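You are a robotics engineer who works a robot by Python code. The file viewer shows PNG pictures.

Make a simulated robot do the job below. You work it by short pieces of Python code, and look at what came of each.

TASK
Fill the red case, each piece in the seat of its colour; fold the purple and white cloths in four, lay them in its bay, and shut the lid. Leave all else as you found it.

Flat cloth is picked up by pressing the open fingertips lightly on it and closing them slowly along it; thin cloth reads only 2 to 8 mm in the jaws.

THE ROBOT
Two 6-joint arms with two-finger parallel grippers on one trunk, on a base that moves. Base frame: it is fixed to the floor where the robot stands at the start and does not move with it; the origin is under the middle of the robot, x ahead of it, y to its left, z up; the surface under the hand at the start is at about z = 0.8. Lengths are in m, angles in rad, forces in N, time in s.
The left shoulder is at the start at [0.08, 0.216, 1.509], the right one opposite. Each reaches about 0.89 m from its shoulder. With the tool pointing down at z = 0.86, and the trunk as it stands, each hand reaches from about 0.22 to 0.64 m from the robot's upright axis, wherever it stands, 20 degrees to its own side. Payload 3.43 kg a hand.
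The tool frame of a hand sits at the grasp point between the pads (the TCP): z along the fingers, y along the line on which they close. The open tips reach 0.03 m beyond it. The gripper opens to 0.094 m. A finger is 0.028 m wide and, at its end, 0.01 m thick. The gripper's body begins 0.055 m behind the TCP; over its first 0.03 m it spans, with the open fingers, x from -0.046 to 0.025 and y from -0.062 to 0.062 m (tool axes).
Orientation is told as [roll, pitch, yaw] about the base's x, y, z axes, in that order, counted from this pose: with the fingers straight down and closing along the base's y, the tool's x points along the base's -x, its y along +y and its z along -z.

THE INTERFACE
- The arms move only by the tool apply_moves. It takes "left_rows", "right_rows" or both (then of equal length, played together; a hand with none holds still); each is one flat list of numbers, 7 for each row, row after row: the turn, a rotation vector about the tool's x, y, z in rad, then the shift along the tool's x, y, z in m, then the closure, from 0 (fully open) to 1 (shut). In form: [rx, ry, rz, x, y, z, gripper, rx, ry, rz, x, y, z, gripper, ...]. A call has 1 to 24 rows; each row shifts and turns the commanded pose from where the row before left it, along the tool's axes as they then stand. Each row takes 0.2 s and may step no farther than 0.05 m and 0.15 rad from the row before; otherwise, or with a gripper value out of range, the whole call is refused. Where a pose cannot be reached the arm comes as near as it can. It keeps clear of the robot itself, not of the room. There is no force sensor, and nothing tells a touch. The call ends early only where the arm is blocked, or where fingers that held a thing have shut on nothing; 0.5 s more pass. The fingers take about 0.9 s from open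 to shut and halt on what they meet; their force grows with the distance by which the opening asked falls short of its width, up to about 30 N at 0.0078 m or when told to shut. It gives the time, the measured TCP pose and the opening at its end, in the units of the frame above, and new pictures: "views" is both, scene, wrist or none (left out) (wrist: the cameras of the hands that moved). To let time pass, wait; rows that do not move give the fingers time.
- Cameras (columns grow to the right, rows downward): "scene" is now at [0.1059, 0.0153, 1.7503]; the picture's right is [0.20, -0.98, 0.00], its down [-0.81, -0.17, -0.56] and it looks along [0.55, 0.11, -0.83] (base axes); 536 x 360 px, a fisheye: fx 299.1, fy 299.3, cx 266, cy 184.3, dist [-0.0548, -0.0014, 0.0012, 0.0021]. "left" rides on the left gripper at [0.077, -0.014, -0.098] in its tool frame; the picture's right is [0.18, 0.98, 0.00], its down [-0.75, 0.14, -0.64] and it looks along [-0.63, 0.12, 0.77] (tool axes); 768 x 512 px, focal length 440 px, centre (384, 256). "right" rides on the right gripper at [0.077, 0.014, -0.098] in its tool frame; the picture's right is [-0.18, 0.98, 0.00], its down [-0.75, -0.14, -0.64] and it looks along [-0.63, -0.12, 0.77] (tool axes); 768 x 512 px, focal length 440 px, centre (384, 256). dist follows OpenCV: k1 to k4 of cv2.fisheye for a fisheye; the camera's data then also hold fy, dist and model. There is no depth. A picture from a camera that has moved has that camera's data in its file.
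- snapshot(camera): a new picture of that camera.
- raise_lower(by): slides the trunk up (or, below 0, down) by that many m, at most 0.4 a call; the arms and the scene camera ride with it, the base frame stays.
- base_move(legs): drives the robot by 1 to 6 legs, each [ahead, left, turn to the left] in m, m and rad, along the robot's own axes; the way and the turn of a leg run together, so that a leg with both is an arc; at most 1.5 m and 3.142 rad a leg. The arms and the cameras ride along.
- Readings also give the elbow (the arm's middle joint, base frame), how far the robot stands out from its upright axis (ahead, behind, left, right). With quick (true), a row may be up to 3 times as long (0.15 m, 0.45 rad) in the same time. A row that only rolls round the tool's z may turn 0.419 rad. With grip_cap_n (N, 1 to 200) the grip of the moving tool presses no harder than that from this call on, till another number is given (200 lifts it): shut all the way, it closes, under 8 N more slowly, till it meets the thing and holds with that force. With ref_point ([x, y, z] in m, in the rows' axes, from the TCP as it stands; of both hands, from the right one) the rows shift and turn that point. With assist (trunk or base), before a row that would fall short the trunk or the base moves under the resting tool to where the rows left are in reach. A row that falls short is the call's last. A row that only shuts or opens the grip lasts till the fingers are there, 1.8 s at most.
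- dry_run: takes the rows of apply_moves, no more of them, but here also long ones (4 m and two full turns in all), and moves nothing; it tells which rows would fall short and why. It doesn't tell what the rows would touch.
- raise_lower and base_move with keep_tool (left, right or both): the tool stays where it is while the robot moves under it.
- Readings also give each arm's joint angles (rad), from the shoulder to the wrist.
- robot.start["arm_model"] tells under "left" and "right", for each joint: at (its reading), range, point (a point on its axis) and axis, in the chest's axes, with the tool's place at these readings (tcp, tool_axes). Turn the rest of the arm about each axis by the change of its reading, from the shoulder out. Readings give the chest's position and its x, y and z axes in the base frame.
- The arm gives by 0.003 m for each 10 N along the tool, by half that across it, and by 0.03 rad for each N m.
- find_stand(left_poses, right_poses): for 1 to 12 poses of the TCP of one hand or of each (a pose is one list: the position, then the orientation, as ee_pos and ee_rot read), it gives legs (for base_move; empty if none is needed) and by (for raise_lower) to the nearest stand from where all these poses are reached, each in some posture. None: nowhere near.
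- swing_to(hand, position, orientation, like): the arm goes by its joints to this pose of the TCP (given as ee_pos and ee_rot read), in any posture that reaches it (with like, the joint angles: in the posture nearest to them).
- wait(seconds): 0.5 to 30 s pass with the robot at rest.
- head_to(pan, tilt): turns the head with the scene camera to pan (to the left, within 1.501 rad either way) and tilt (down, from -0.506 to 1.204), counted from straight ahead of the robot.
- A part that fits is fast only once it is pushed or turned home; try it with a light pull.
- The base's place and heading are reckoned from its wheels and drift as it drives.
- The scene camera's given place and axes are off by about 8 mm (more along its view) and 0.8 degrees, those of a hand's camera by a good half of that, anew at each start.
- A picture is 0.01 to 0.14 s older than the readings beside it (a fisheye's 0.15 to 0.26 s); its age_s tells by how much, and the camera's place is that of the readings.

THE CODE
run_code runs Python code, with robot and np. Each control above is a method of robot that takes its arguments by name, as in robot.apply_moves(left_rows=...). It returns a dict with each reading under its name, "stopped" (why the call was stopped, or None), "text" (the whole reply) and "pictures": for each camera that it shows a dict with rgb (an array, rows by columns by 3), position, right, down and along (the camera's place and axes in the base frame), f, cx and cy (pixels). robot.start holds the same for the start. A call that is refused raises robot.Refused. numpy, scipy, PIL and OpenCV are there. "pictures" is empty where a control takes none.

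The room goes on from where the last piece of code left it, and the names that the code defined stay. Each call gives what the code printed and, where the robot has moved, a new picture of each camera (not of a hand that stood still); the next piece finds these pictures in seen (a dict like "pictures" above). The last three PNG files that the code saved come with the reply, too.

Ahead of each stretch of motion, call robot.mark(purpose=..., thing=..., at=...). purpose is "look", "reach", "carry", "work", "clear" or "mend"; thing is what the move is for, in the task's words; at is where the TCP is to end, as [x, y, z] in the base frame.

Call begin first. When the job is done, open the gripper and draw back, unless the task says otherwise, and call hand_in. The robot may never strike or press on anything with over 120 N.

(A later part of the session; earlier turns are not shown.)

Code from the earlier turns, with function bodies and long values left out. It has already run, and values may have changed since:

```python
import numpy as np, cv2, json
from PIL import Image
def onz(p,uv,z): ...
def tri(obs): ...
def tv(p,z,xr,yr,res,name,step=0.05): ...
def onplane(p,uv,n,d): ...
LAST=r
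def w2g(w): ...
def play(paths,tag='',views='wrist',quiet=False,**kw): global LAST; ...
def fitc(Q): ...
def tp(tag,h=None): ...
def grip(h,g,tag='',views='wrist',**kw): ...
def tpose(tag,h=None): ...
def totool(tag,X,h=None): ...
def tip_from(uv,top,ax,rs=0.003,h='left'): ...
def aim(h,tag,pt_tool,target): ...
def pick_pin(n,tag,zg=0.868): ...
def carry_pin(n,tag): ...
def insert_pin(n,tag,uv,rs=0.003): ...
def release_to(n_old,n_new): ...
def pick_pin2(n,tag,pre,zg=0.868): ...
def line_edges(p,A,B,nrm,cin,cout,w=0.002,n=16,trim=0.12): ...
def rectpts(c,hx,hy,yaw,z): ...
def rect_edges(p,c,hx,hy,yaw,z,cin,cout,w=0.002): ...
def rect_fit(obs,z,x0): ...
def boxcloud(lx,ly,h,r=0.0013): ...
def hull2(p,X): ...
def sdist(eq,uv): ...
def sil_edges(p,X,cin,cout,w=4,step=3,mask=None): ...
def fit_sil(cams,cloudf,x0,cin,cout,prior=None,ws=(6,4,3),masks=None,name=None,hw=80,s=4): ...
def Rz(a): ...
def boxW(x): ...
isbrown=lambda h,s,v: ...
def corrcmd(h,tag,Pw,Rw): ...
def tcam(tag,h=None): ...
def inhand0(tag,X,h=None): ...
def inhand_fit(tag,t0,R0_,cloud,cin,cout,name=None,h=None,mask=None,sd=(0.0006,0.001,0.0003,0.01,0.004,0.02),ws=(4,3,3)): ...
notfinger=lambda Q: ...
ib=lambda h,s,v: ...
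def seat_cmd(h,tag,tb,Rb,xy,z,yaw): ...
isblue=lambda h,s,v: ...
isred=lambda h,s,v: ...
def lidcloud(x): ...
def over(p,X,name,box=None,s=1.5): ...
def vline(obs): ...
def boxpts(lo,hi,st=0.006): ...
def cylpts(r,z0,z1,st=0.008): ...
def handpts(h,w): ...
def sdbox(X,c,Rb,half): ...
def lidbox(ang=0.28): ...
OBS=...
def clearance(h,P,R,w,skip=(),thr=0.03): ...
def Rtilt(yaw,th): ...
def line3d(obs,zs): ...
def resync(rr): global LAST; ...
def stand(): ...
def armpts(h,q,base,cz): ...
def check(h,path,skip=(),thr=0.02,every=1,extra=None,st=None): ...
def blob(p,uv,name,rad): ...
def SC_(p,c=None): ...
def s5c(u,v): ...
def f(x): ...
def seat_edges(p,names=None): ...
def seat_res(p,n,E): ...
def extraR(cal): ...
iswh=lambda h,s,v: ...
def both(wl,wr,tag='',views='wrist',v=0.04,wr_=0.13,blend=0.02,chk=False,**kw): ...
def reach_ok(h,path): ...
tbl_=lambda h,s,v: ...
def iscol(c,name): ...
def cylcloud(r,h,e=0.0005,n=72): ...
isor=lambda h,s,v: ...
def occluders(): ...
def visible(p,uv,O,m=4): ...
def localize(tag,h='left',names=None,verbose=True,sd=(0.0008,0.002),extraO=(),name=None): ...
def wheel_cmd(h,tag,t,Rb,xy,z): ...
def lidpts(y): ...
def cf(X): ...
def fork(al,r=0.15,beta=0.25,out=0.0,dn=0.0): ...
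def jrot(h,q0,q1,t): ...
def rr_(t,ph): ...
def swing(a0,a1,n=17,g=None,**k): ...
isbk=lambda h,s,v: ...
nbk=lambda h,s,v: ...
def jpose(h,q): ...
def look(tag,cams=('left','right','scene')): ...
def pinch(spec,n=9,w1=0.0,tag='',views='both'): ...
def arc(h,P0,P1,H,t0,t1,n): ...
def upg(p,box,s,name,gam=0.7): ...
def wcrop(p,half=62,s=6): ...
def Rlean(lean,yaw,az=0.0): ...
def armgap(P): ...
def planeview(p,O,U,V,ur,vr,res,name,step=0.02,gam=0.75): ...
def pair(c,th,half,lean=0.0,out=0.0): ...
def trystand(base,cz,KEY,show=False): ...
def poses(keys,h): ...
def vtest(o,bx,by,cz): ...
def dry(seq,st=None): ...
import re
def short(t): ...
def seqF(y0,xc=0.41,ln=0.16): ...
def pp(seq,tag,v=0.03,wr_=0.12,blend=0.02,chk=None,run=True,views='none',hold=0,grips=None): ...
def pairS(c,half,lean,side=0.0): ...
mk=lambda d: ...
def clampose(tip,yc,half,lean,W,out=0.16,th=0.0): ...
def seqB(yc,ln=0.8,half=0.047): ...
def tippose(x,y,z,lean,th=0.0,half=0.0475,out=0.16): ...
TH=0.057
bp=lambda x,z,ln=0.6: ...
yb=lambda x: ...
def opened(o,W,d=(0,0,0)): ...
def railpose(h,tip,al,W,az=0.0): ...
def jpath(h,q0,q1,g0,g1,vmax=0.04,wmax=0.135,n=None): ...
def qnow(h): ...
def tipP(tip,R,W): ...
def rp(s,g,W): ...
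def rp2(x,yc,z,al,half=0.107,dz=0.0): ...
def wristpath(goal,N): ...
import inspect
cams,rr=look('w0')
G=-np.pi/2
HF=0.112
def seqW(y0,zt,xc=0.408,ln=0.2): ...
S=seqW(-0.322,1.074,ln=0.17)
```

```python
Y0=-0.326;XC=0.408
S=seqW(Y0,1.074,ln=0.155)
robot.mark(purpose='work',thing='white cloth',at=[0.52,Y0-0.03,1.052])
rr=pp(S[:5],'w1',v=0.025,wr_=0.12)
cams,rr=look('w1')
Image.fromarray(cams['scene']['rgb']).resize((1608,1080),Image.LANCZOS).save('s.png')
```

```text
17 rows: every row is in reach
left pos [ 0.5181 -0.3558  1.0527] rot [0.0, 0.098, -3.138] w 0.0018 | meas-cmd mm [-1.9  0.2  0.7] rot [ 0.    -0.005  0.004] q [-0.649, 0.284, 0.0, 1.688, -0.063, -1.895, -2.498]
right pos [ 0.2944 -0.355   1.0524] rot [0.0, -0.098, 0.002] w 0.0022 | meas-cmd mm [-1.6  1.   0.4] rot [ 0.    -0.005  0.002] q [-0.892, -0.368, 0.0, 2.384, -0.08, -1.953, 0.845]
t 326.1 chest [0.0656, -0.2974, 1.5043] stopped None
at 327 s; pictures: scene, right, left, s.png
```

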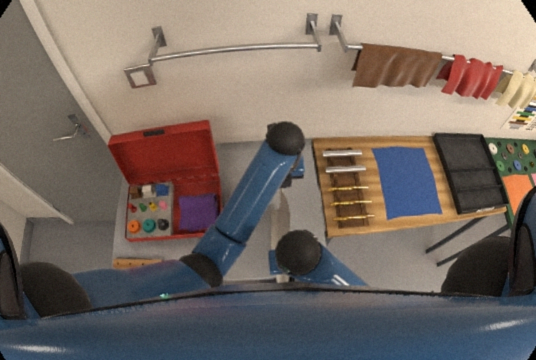

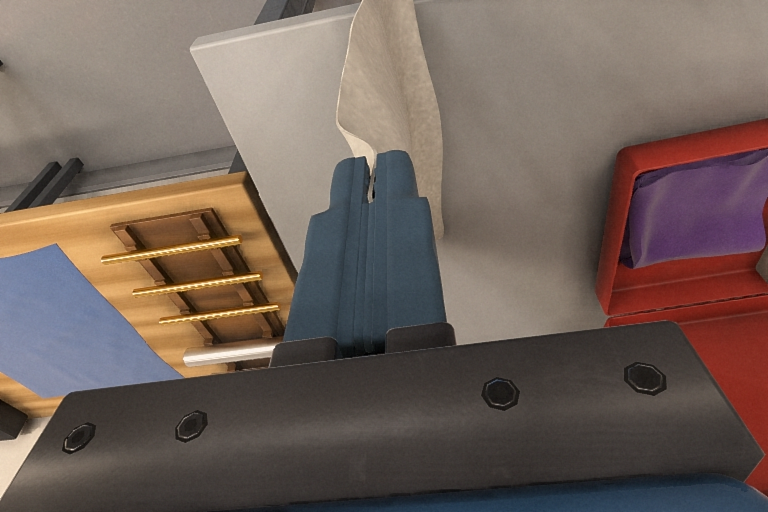

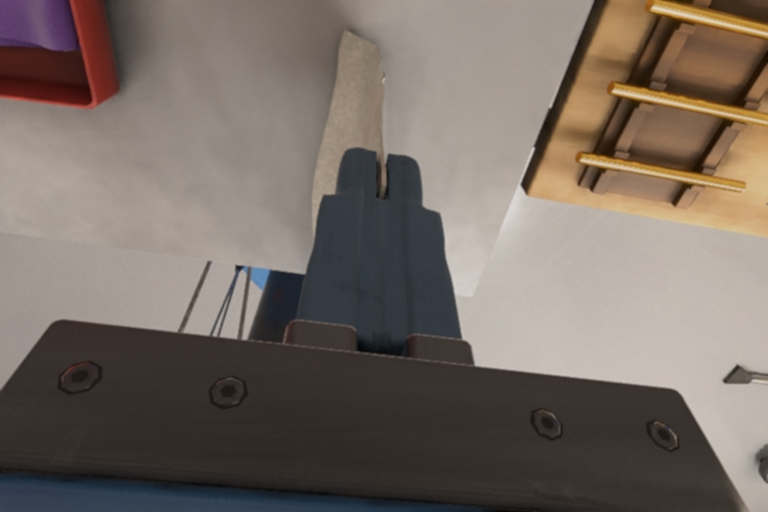

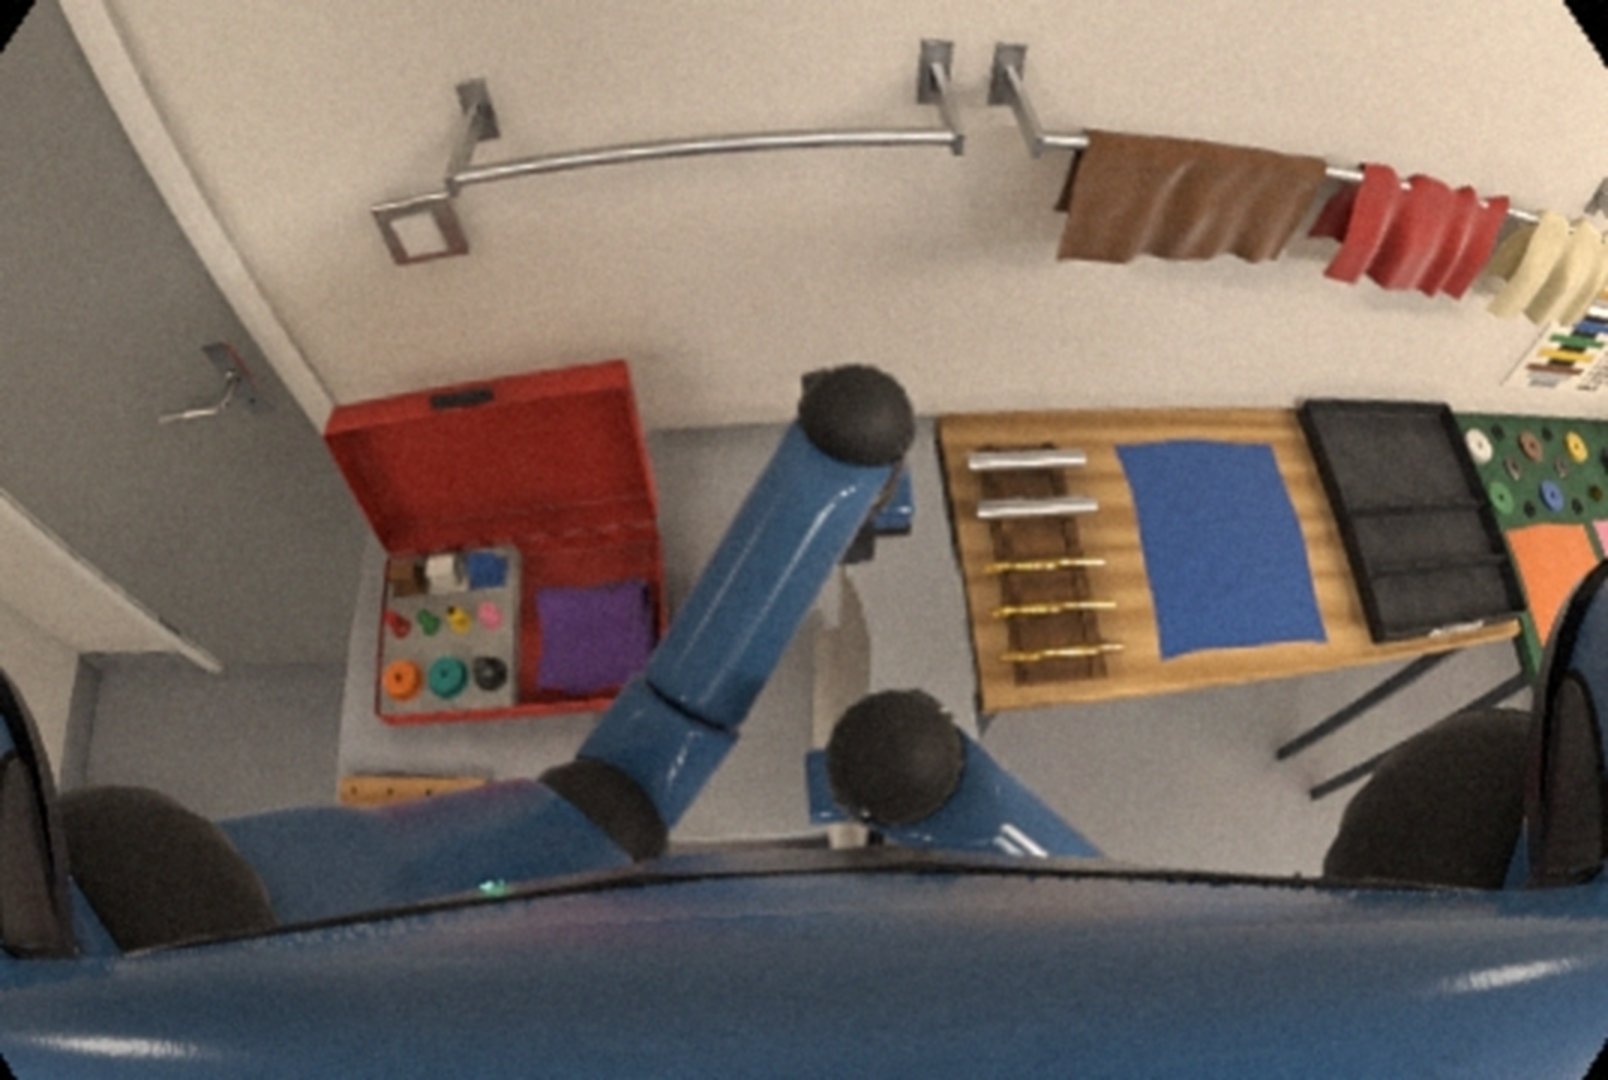

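```python
pl=cams['left'];pr=cams['right']
print(onz(pl,(344,30),0.803),onz(pl,(378,45),0.803),onz(pr,(441,237),0.803))
robot.mark(purpose='work',thing='white cloth',at=[0.52,Y0-0.14,0.92])
rr=pp([pair((XC,Y0-0.075,1.012),G,HF,0.03),pair((XC,Y0-0.12,0.955),G,HF),pair((XC,Y0-0.135,0.92),G,HF)],'w2',v=0.025)
cams,rr=look('w2')
Image.fromarray(cams['scene']['rgb']).resize((1608,1080),Image.LANCZOS).save('s.png')
```

```text
[ 0.5341 -0.3297  0.803 ] [ 0.5289 -0.3555  0.803 ] [ 0.536  -0.3326  0.803 ]
9 rows: every row is in reach
left pos [ 0.5184 -0.4606  0.9204] rot [0.0, -0.002, -3.138] w 0.0018 | meas-cmd mm [-1.6  0.4  0.4] rot [-0.     0.002  0.004] q [-0.782, 0.553, 0.0, 0.848, 0.002, -1.403, -2.344]
right pos [ 0.2936 -0.4608  0.9206] rot [0.002, -0.007, 0.004] w 0.0022 | meas-cmd mm [-2.4  0.2  0.6] rot [ 0.002 -0.007  0.004] q [-0.354, -0.548, 0.0, 2.077, -0.002, -1.524, 0.339]
t 329.1 chest [0.0658, -0.2978, 1.5043] stopped None
at 329 s; pictures: scene, right, left, s.png
```

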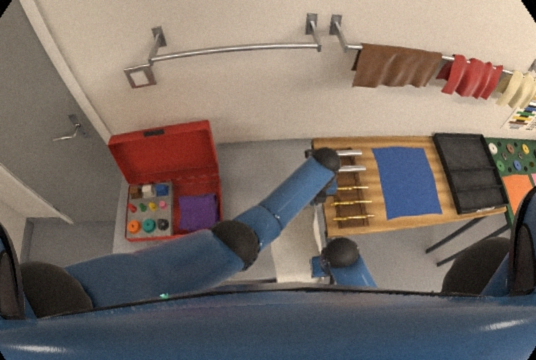

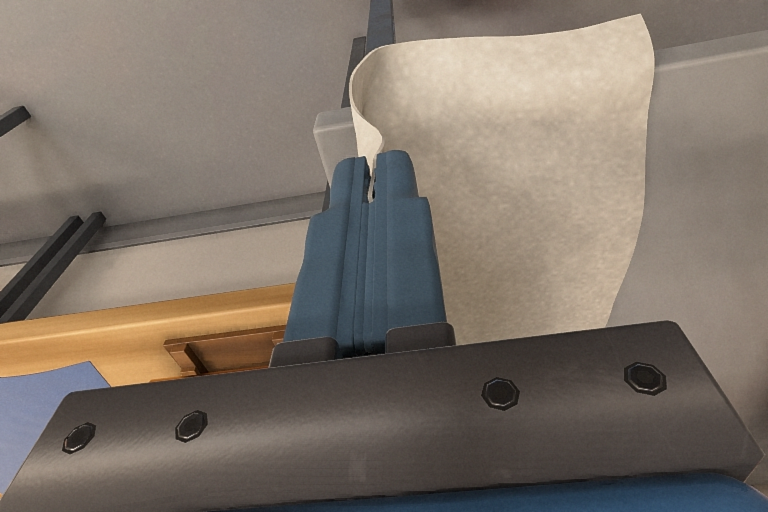

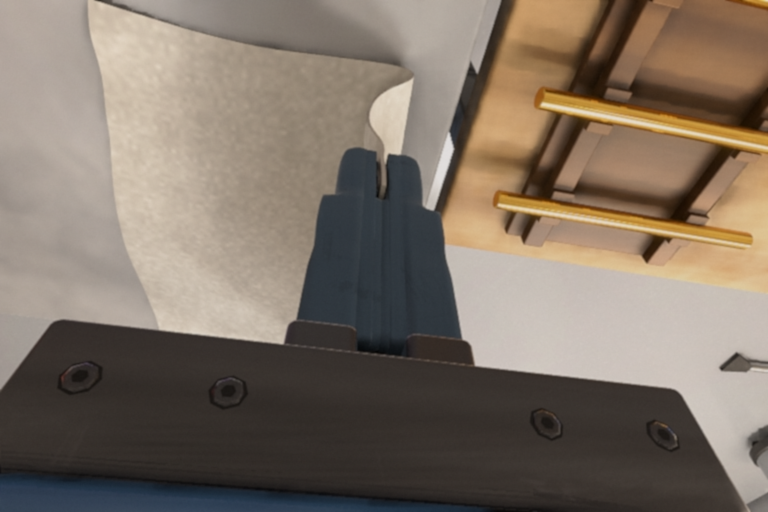

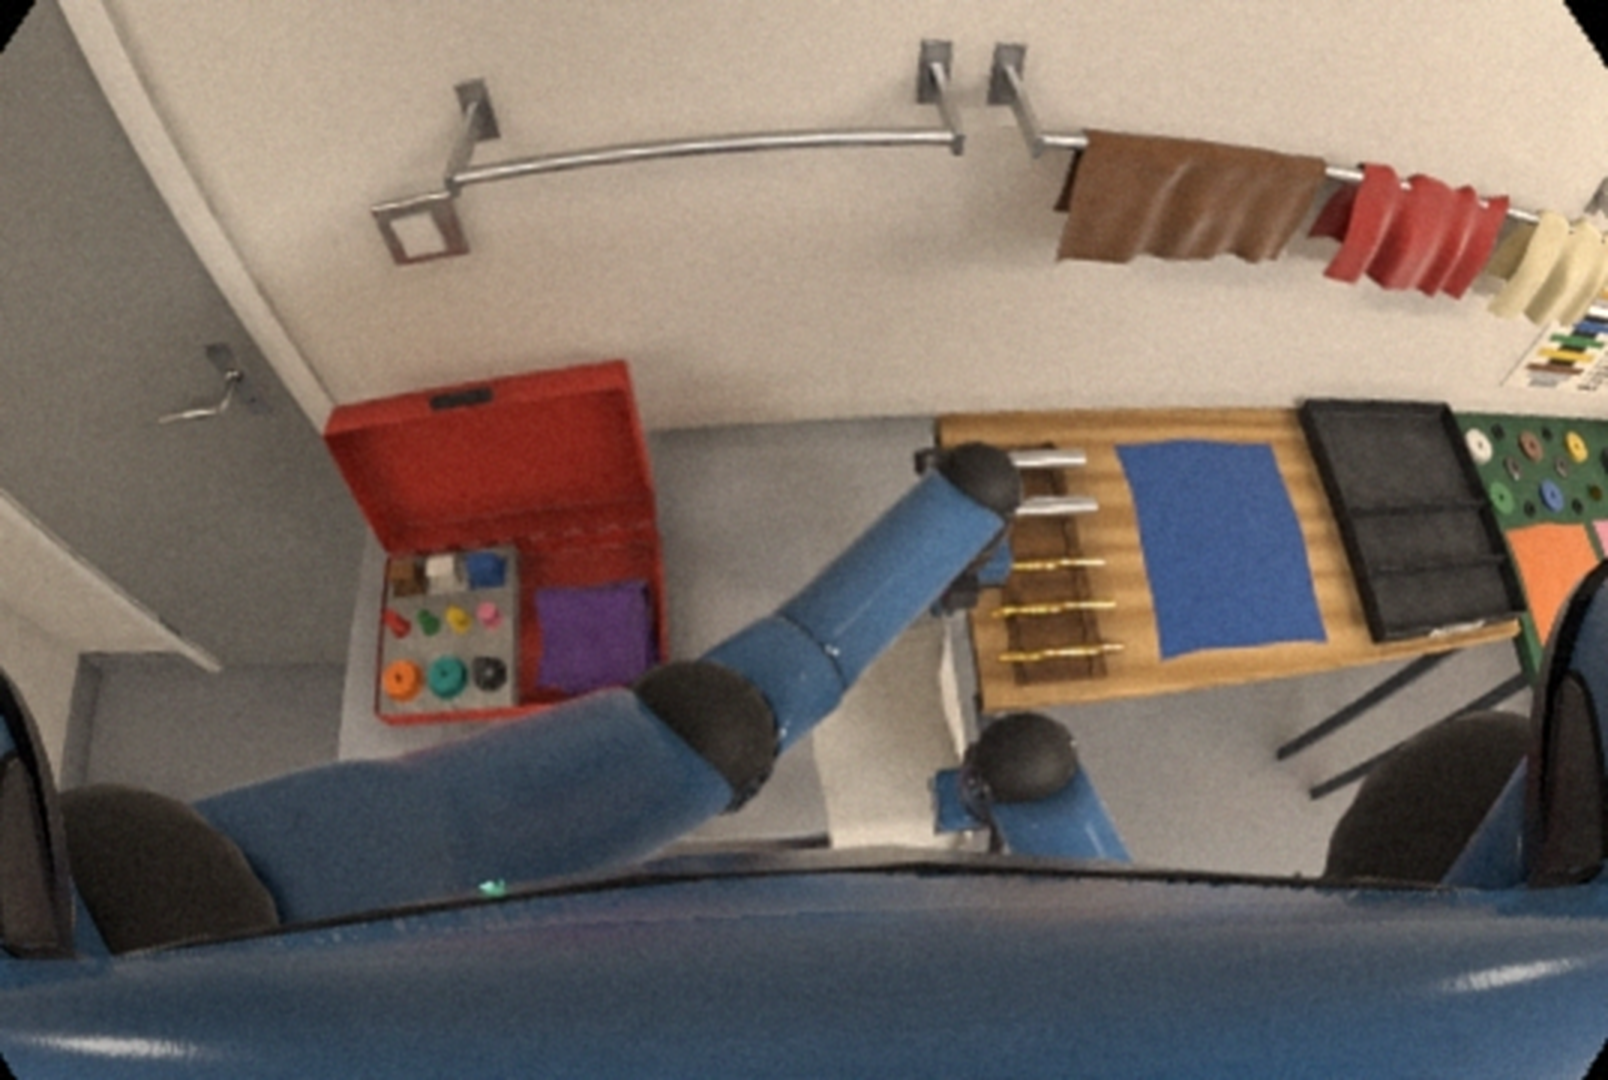

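```python
pl=cams['left'];pr=cams['right']
print('L',[np.round(onz(pl,u,0.803),3) for u in [(88,1),(102,80),(115,200),(130,265),(158,327),(250,45),(405,70)]])
print('R',[np.round(onz(pr,u,0.803),3) for u in [(640,14),(654,60),(645,200),(606,326),(500,37),(390,44)]])
print('table edge R',[np.round(onz(pr,u,0.7997),3) for u in [(660,68),(765,51),(318,131)]])
```

```text
L [array([ 0.533, -0.331,  0.803]), array([ 0.5  , -0.329,  0.803]), array([ 0.429, -0.322,  0.803]), array([ 0.378, -0.321,  0.803]), array([ 0.318, -0.33 ,  0.803]), array([ 0.528, -0.399,  0.803]), array([ 0.531, -0.47 ,  0.803])]
R [array([ 0.281, -0.343,  0.803]), array([ 0.302, -0.333,  0.803]), array([ 0.383, -0.322,  0.803]), array([ 0.495, -0.328,  0.803]), array([ 0.279, -0.403,  0.803]), array([ 0.272, -0.452,  0.803])]
table edge R [array([ 0.308, -0.327,  0.8  ]), array([ 0.309, -0.281,  0.8  ]), array([ 0.308, -0.497,  0.8  ])]
at 329 s; pictures: none, as the robot has not moved
```

```python
robot.mark(purpose='work',thing='white cloth',at=[0.52,-0.357,0.858])
rr=pp([pair((XC,-0.425,0.912),G,HF),pair((XC,-0.39,0.893),G,HF),pair((XC,-0.357,0.858),G,HF)],'w3',v=0.022)
cams,rr=look('w3')
Image.fromarray(cams['scene']['rgb']).resize((1608,1080),Image.LANCZOS).save('s.png')
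```

```text
8 rows: every row is in reach
left pos [ 0.5181 -0.3566  0.8586] rot [0.0, -0.002, -3.138] w 0.0018 | meas-cmd mm [-1.9  0.4  0.6] rot [-0.     0.002  0.004] q [-0.623, 0.358, 0.0, 0.963, 0.002, -1.323, -2.501]
right pos [ 0.295  -0.3559  0.8581] rot [0.002, 0.002, 0.002] w 0.0022 | meas-cmd mm [-1.   1.1  0.1] rot [0.002 0.002 0.002] q [-0.815, -0.346, 0.0, 1.756, 0.002, -1.408, 0.799]
t 331.4 chest [0.0657, -0.2973, 1.5043] stopped None
at 331 s; pictures: scene, right, left, s.png
```

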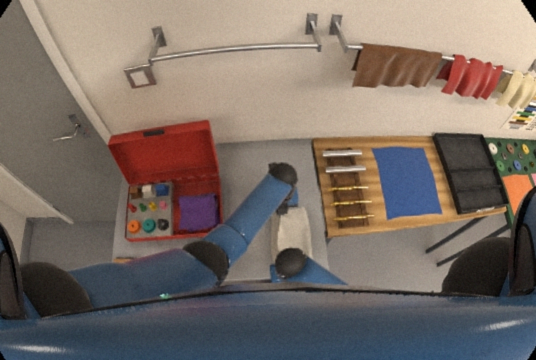

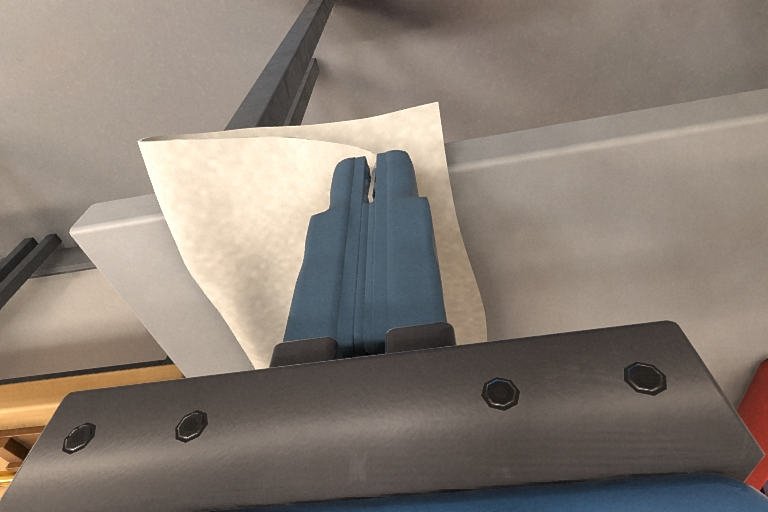

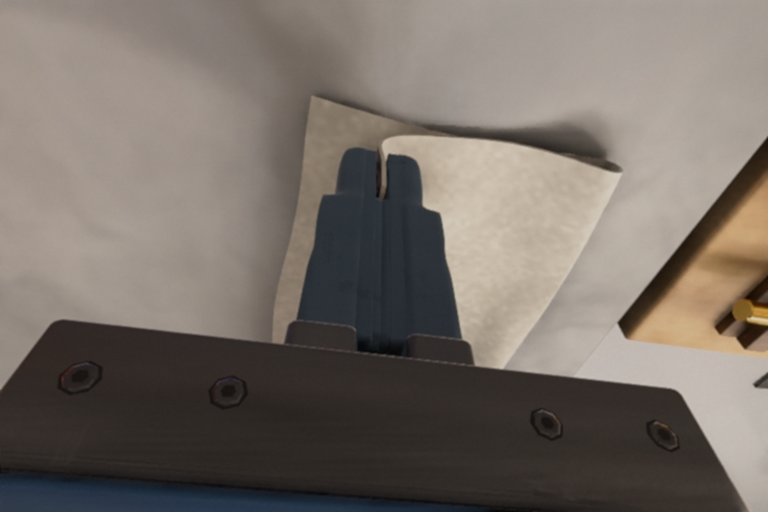

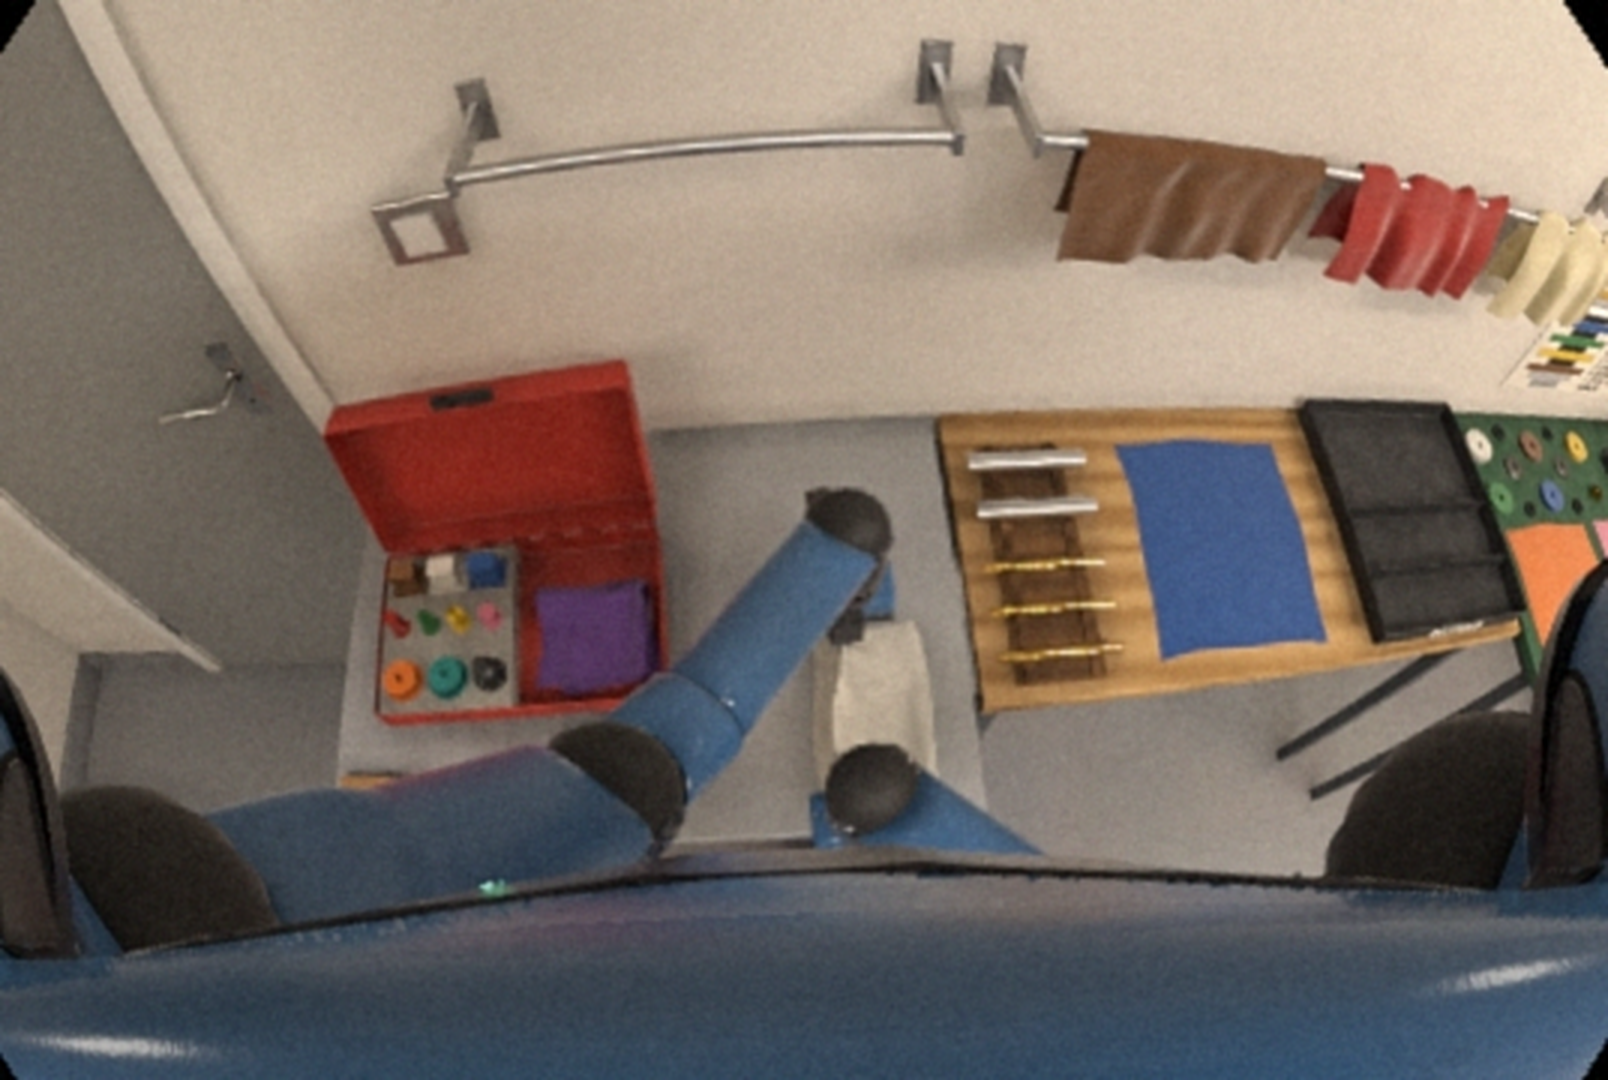

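```python
pl2=cams['left'];pr2=cams['right']
print('near corner',tri([(pr,(640,14)),(pr2,(438,102))]))
print('far corner',onz(pl2,(312,96),0.803),tri([(pl,(88,1)),(pl2,(312,96))]))
print('fold far',onplane(pl2,(622,171),[1,0,0],0.531),' fold near',onplane(pr2,(138,141),[1,0,0],0.279))
print('exit far',onplane(pl2,(384,142),[1,0,0],0.529))
upg(pl2,(280,60,660,260),3,'a.png');upg(pr2,(110,70,490,270),3,'b.png')
```

```text
near corner (array([ 0.2881, -0.331 ,  0.7784]), array([0.0001, 0.0001]))
far corner [ 0.5347 -0.3303  0.803 ] (array([ 0.5334, -0.33  ,  0.8009]), array([0.0005, 0.0005]))
fold far [ 0.531  -0.4454  0.8105]  fold near [ 0.279  -0.4556  0.7838]
exit far [ 0.529  -0.3566  0.8166]
at 331 s; pictures: a.png, b.png
```

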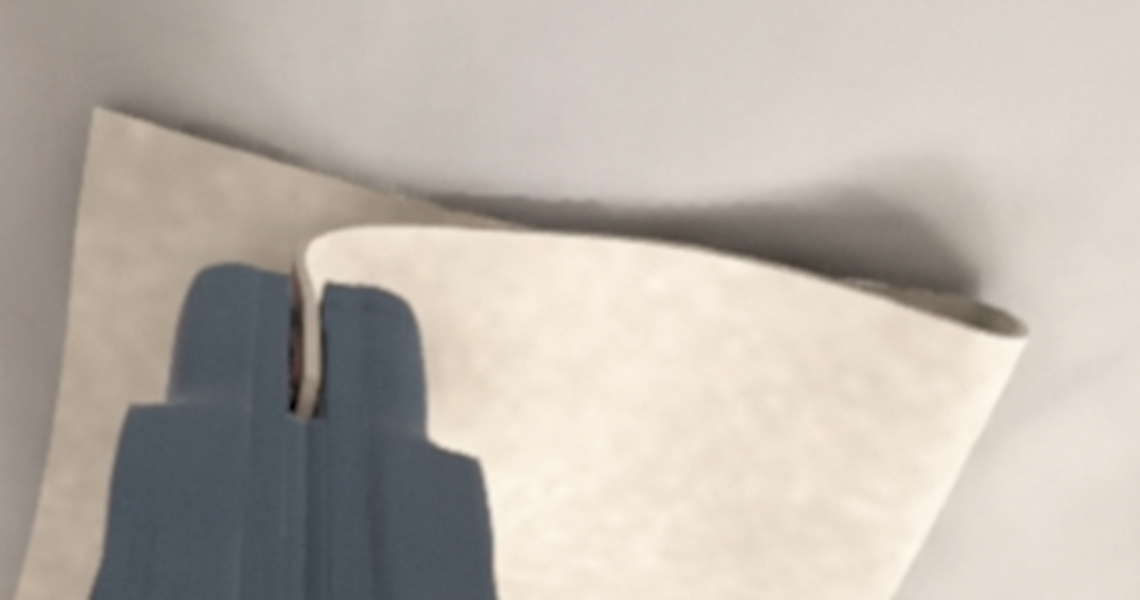

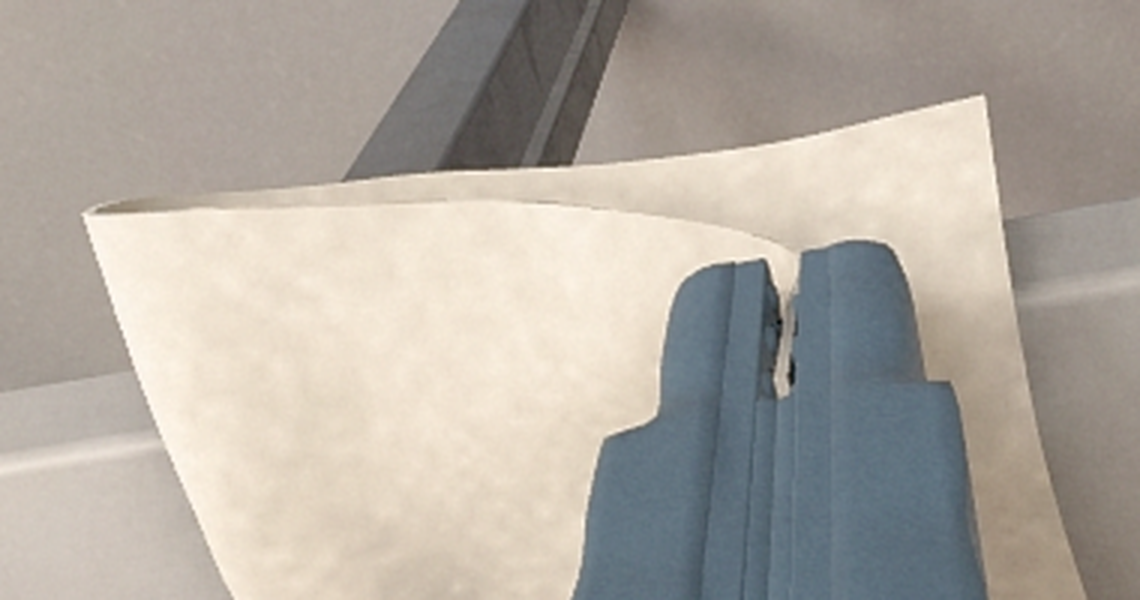

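```python
robot.mark(purpose='work',thing='white cloth',at=[0.52,-0.349,0.841])
rr=pp([pair((XC,-0.349,0.841),G,HF)],'w4',v=0.012)
robot.mark(purpose='clear',thing='white cloth',at=[0.52,-0.30,0.86])
o=pair((XC,-0.349,0.841),G,HF)
rr=play({h:[(o[h][0],o[h][1],w2g(0.018))] for h in o},'w4','none',quiet=True)
rr=pp([pair((XC,-0.33,0.841),G,HF),pair((XC,-0.312,0.843),G,HF),pair((XC,-0.298,0.875),G,HF)],'w5',v=0.015,blend=0.008)
cams,rr=look('w5')
Image.fromarray(cams['scene']['rgb']).resize((1608,1080),Image.LANCZOS).save('s.png')
```

```text
4 rows: every row is in reach
left pos [ 0.5188 -0.349   0.8418] rot [0.0, -0.002, -3.138] w 0.0018 | meas-cmd mm [-1.2  0.   0.8] rot [-0.     0.002  0.004] q [-0.609, 0.37, 0.0, 0.887, 0.002, -1.26, -2.517]
right pos [ 0.2947 -0.3482  0.8412] rot [0.002, 0.002, 0.002] w 0.0022 | meas-cmd mm [-1.3  0.8  0.2] rot [0.002 0.002 0.002] q [-0.84, -0.318, 0.0, 1.679, 0.002, -1.361, 0.824]
t 332.6 chest [0.0655, -0.2974, 1.5043] stopped None
7 rows: every row is in reach
left pos [ 0.5188 -0.2975  0.8756] rot [0.0, -0.002, -3.14] w 0.018 | meas-cmd mm [-1.2  0.5  0.6] rot [-0.     0.002  0.002] q [-0.511, 0.23, 0.0, 1.206, 0.002, -1.438, -2.615]
right pos [ 0.2949 -0.2973  0.8751] rot [0.002, 0.002, 0.002] w 0.018 | meas-cmd mm [-1.1  0.7  0.1] rot [0.002 0.002 0.002] q [-0.97, -0.236, 0.0, 1.724, 0.002, -1.487, 0.955]
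t 335.1 chest [0.0656, -0.2973, 1.5043] stopped None
at 335 s; pictures: scene, right, left, s.png
```

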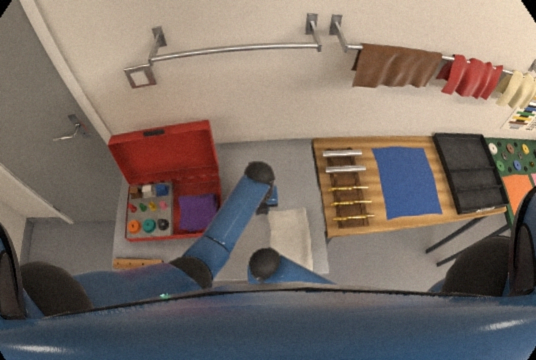

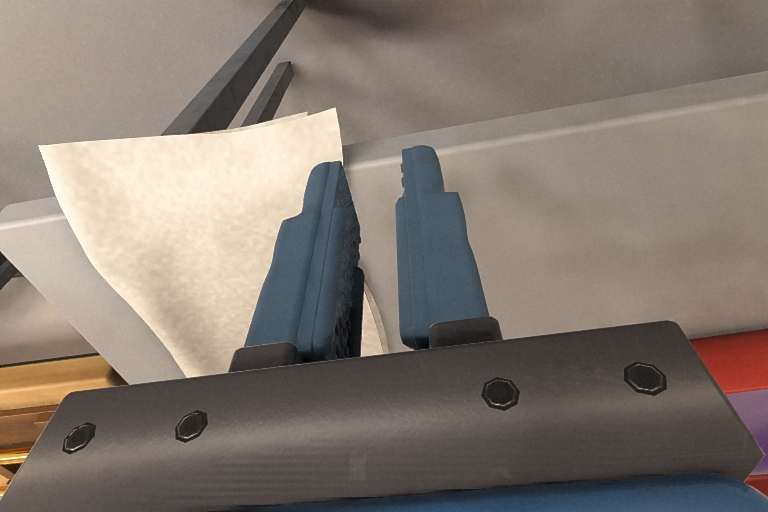

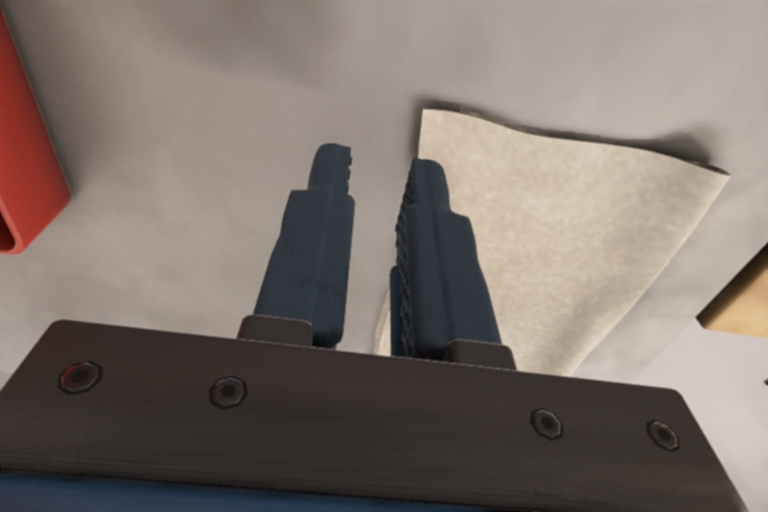

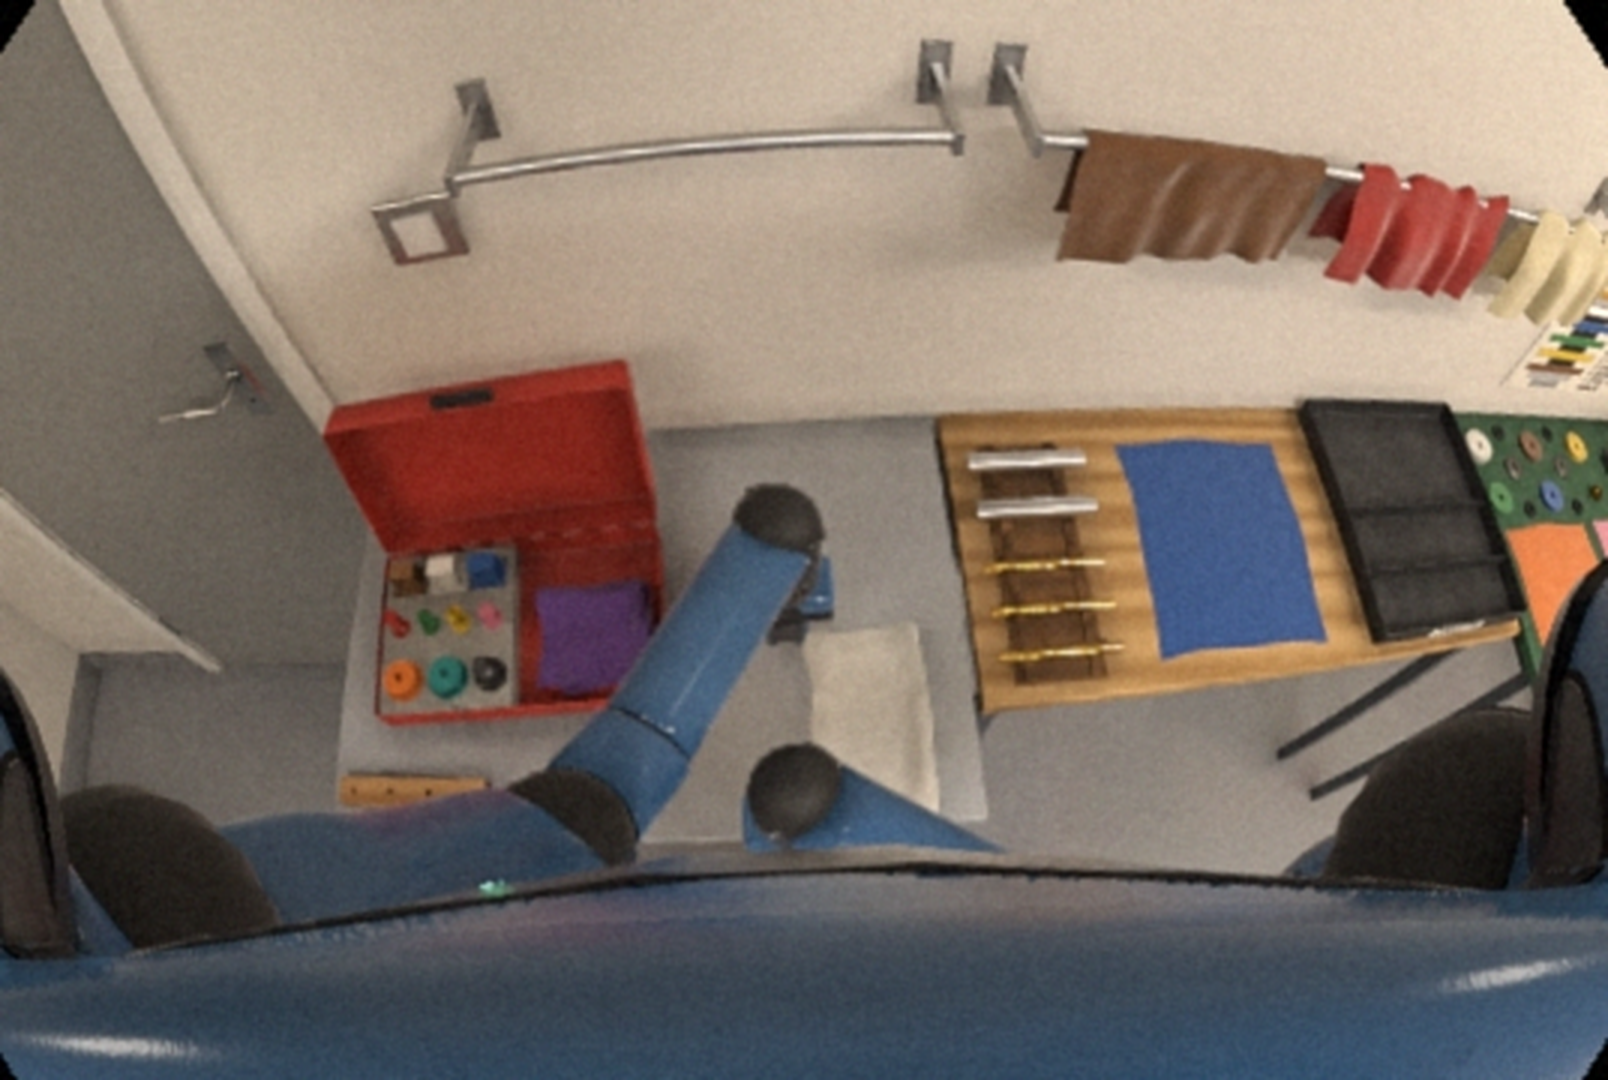

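```python
pl3=cams['left'];pr3=cams['right']
print('fold near',tri([(pr2,(138,141)),(pr3,(39,146))]))
print('bottom near corner',tri([(pr2,(438,102)),(pr3,(307,112))]))
for z in [0.80,0.79,0.78]:
    print(z,[np.round(onz(pr3,u,z),3) for u in [(39,146),(165,135),(240,126),(307,112),(336,108)]])
print('far',[np.round(onz(pl3,u,0.808),3) for u in [(423,108),(560,137),(729,174)]])
print('table top edge',[np.round(onz(pr3,u,0.7997),3) for u in [(440,153),(765,99),(20,222)]])
tv(cams['scene'],0.805,(0.25,0.72),(-0.55,0.25),0.001,'a.png')
upg(pr3,(20,80,380,300),3,'b.png')
```

```text
fold near (array([ 0.28  , -0.4577,  0.7804]), array([0.0002, 0.0002]))
bottom near corner (array([ 0.2896, -0.3308,  0.7751]), array([0.0001, 0.0001]))
0.8 [array([ 0.273, -0.44 ,  0.8  ]), array([ 0.279, -0.385,  0.8  ]), array([ 0.281, -0.353,  0.8  ]), array([ 0.28 , -0.325,  0.8  ]), array([ 0.281, -0.313,  0.8  ])]
0.79 [array([ 0.277, -0.449,  0.79 ]), array([ 0.282, -0.391,  0.79 ]), array([ 0.285, -0.357,  0.79 ]), array([ 0.284, -0.327,  0.79 ]), array([ 0.285, -0.315,  0.79 ])]
0.78 [array([ 0.28 , -0.458,  0.78 ]), array([ 0.286, -0.397,  0.78 ]), array([ 0.288, -0.362,  0.78 ]), array([ 0.288, -0.33 ,  0.78 ]), array([ 0.288, -0.316,  0.78 ])]
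far [array([ 0.534, -0.312,  0.808]), array([ 0.532, -0.368,  0.808]), array([ 0.53 , -0.445,  0.808])]
table top edge [array([ 0.309, -0.274,  0.8  ]), array([ 0.309, -0.146,  0.8  ]), array([ 0.307, -0.476,  0.8  ])]
at 335 s; pictures: a.png, b.png
```

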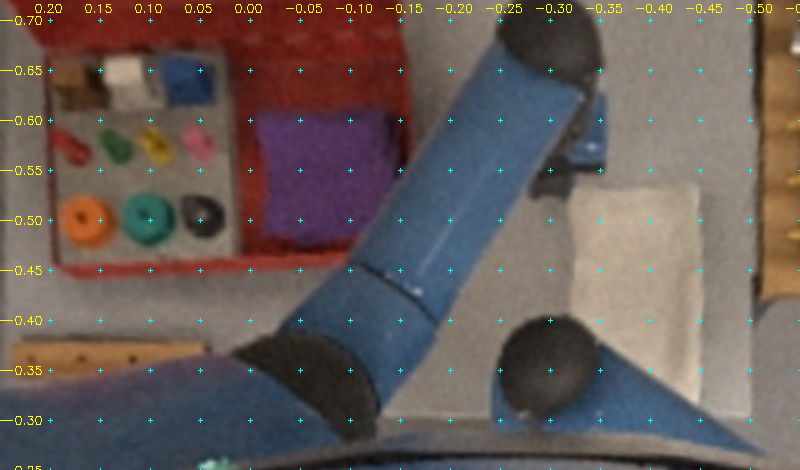

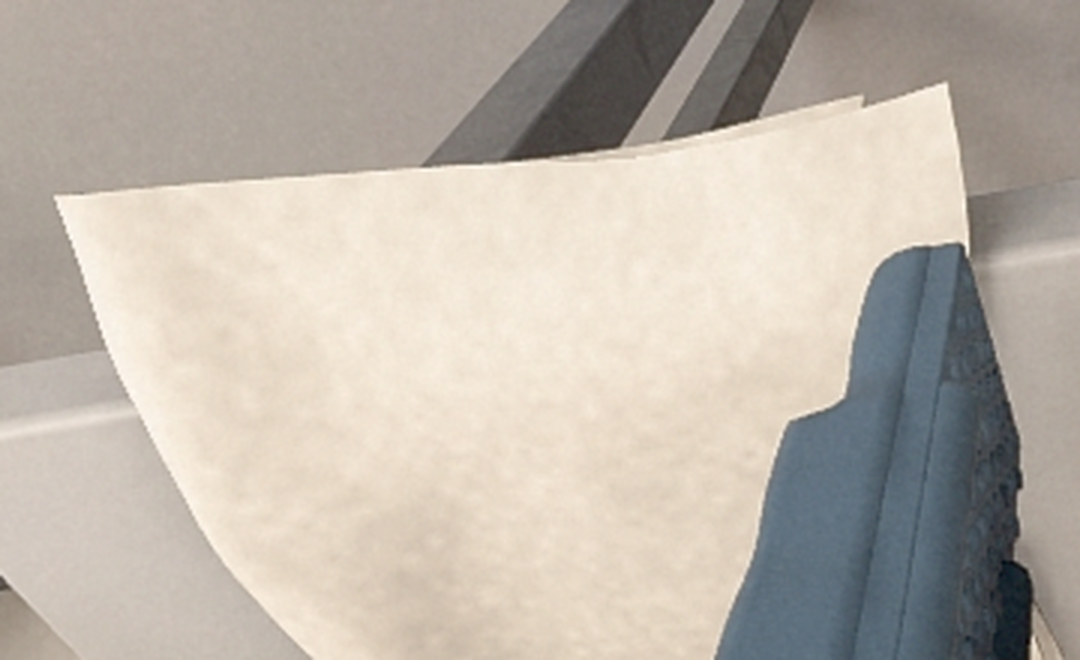

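```python
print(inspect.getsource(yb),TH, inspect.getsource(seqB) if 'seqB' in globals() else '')
YC=-0.391
def seqC(yc):
    return [clampose((0.245,0.84),yc,0.0475,0.7,0.074),clampose((0.258,0.805),yc,0.0475,0.78,0.074),clampose((0.272,0.77),yc,0.0475,0.78,0.074),clampose((0.296,0.767),yc,0.0475,0.78,0.07),clampose((0.30,0.8055),yc,0.0475,0.78,0.004),
      tippose(0.32,yc,0.86,0.7),tippose(0.38,yc,0.97,0.6),tippose(0.44,yc,1.06,0.6),tippose(0.465,yc,1.095,0.6)]
def seqD():
    return [tippose(0.40,-0.2,1.095,0.6),bp(0.35,1.06),bp(0.365,1.032),bp(0.40,1.012),bp(0.445,0.97),bp(0.49,0.925),bp(0.535,0.90),bp(0.60,0.877),bp(0.622,0.884),bp(0.634,0.93),bp(0.56,0.89),bp(0.503,0.835,0.67)]
pre=[pair((0.37,-0.33,0.90),-0.8,0.10,0.2,0.05),pair((0.32,-0.36,0.90),-0.2,0.07,0.5,0.12)]
for st in [(-0.07,-0.30,1.504),(-0.07,-0.30,1.455),(-0.04,-0.30,1.504),(-0.04,-0.30,1.455),(-0.05,-0.24,1.455),(-0.05,-0.24,1.43)]:
    d=np.array([st[0]-stand()[0][0],st[1]-stand()[0][1],0])
    print(st,'C:',short(dry(seqC(YC),st)))
    print('    D:',short(dry([tippose(0.40,-0.3,0.95,0.6)]+seqD(),st)))
```

```text
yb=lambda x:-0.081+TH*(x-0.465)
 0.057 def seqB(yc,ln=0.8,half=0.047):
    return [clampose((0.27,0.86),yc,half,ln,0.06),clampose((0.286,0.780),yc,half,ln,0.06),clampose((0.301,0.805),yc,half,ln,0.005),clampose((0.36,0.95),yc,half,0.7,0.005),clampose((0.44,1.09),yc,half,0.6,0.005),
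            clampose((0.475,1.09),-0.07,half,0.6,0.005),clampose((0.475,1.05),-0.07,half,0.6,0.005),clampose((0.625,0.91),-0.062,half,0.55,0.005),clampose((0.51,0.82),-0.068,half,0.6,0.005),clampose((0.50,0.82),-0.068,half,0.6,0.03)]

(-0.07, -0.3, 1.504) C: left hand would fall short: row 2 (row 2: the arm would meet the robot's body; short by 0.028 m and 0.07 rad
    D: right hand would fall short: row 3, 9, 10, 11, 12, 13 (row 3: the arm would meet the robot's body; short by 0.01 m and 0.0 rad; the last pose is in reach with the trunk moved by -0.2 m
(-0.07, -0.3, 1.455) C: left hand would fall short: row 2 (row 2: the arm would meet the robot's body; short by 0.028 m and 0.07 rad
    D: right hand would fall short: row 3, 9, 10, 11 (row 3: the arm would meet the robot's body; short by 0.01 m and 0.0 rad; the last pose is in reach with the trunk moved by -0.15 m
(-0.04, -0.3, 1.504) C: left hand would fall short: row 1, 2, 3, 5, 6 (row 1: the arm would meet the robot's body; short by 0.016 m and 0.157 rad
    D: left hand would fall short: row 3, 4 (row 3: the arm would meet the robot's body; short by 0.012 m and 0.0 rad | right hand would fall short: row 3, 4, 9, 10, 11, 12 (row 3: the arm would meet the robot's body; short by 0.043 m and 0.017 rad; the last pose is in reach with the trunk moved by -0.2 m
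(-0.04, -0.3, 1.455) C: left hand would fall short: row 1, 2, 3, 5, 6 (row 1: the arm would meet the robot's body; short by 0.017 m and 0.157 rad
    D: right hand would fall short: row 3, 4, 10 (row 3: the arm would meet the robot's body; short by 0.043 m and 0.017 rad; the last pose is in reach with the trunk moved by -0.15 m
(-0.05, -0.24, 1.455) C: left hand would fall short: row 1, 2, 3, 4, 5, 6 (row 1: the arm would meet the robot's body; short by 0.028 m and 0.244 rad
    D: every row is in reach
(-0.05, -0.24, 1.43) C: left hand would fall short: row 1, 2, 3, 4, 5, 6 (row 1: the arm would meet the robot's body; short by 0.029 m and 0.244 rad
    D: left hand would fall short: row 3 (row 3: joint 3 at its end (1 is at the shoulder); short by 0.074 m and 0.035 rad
at 335 s; pictures: scene
```

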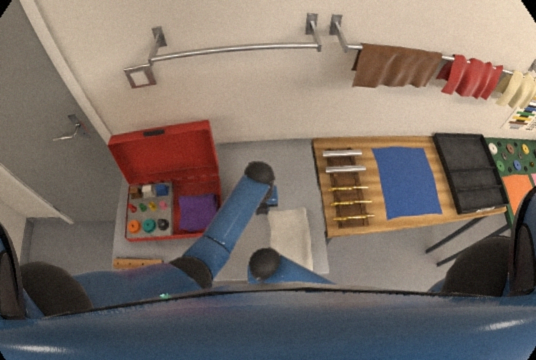

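```python
def ok(t): return 'ok' if t.startswith('every') else re.sub(r' \(row.*?(\||$)',' ',t).replace(' hand would fall short: row','')
for X in [-0.075,-0.09,-0.11]:
  for Y in [-0.32,-0.28,-0.24,-0.2]:
    for cz in [1.504,1.455,1.42]:
        st=(X,Y,cz)
        print(st,'C:',ok(short(dry(seqC(YC),st))),' D:',ok(short(dry([tippose(0.40,-0.3,0.95,0.6)]+seqD(),st))))
```

```text
(-0.075, -0.32, 1.504) C: ok  D: right 3, 4, 9, 10, 11, 12, 13 
(-0.075, -0.32, 1.455) C: ok  D: right 3, 4, 9, 10, 11, 12 
(-0.075, -0.32, 1.42) C: ok  D: right 3, 4, 9, 10, 11 
(-0.075, -0.28, 1.504) C: left 1, 2   D: right 9, 10, 11, 12, 13 
(-0.075, -0.28, 1.455) C: left 1, 2   D: right 9, 10, 11 
(-0.075, -0.28, 1.42) C: left 1, 2   D: right 10 
(-0.075, -0.24, 1.504) C: left 1, 2, 3, 4, 5, 6   D: right 9, 10, 11 
(-0.075, -0.24, 1.455) C: left 1, 2, 3, 4, 5, 6, 7   D: right 10 
(-0.075, -0.24, 1.42) C: left 1, 2, 3, 4, 5, 6, 7   D: left 3 
(-0.075, -0.2, 1.504) C: left 1, 2, 3, 4, 5, 6, 7, 8, 9  right 1, 2, 3, 5   D: right 9, 10 
(-0.075, -0.2, 1.455) C: left 1, 2, 3, 4, 5, 6, 7, 8, 9  right 1, 2, 3, 4, 5, 6   D: ok
(-0.075, -0.2, 1.42) C: left 1, 2, 3, 4, 5, 6, 7, 8, 9  right 1, 2, 3, 4, 5, 6   D: left 3 
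(-0.09, -0.32, 1.504) C: ok  D: right 8, 9, 10, 11, 12, 13 
(-0.09, -0.32, 1.455) C: ok  D: right 9, 10, 11, 12 
(-0.09, -0.32, 1.42) C: ok  D: right 9, 10, 11, 12 
(-0.09, -0.28, 1.504) C: ok  D: right 9, 10, 11, 12, 13 
(-0.09, -0.28, 1.455) C: ok  D: right 9, 10, 11 
(-0.09, -0.28, 1.42) C: ok  D: right 10 
(-0.09, -0.24, 1.504) C: left 1, 2, 3, 4, 5   D: right 9, 10, 11, 12 
(-0.09, -0.24, 1.455) C: left 1, 2, 3, 4, 5, 6   D: right 10 
(-0.09, -0.24, 1.42) C: left 1, 2, 3, 5   D: ok
(-0.09, -0.2, 1.504) C: left 1, 2, 3, 4, 5, 6, 7, 8, 9  right 1, 2   D: right 9, 10, 11 
(-0.09, -0.2, 1.455) C: left 1, 2, 3, 4, 5, 6, 7  right 1, 2, 3, 5   D: ok
(-0.09, -0.2, 1.42) C: left 1, 2, 3, 4, 5, 6, 7  right 1, 2, 3, 5   D: ok
(-0.11, -0.32, 1.504) C: ok  D: right 8, 9, 10, 11, 12, 13 
(-0.11, -0.32, 1.455) C: ok  D: right 9, 10, 11, 12, 13 
(-0.11, -0.32, 1.42) C: ok  D: right 9, 10, 11, 12 
(-0.11, -0.28, 1.504) C: ok  D: right 8, 9, 10, 11, 12, 13 
(-0.11, -0.28, 1.455) C: ok  D: right 9, 10, 11, 12 
(-0.11, -0.28, 1.42) C: ok  D: right 9, 10, 11 
(-0.11, -0.24, 1.504) C: left 1, 2, 3, 4, 5   D: right 9, 10, 11, 12, 13 
(-0.11, -0.24, 1.455) C: left 1, 2   D: right 9, 10, 11 
(-0.11, -0.24, 1.42) C: left 1, 2   D: right 10 
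(-0.11, -0.2, 1.504) C: left 1, 2, 3, 4, 5, 6, 7, 8, 9   D: right 9, 10, 11, 12 
(-0.11, -0.2, 1.455) C: left 1, 2, 3, 4, 5, 6, 7, 8, 9  right 1, 2   D: right 10 
(-0.11, -0.2, 1.42) C: left 1, 2, 3, 4, 5, 6, 7, 8, 9  right 1, 2   D: ok
at 335 s; pictures: scene
```

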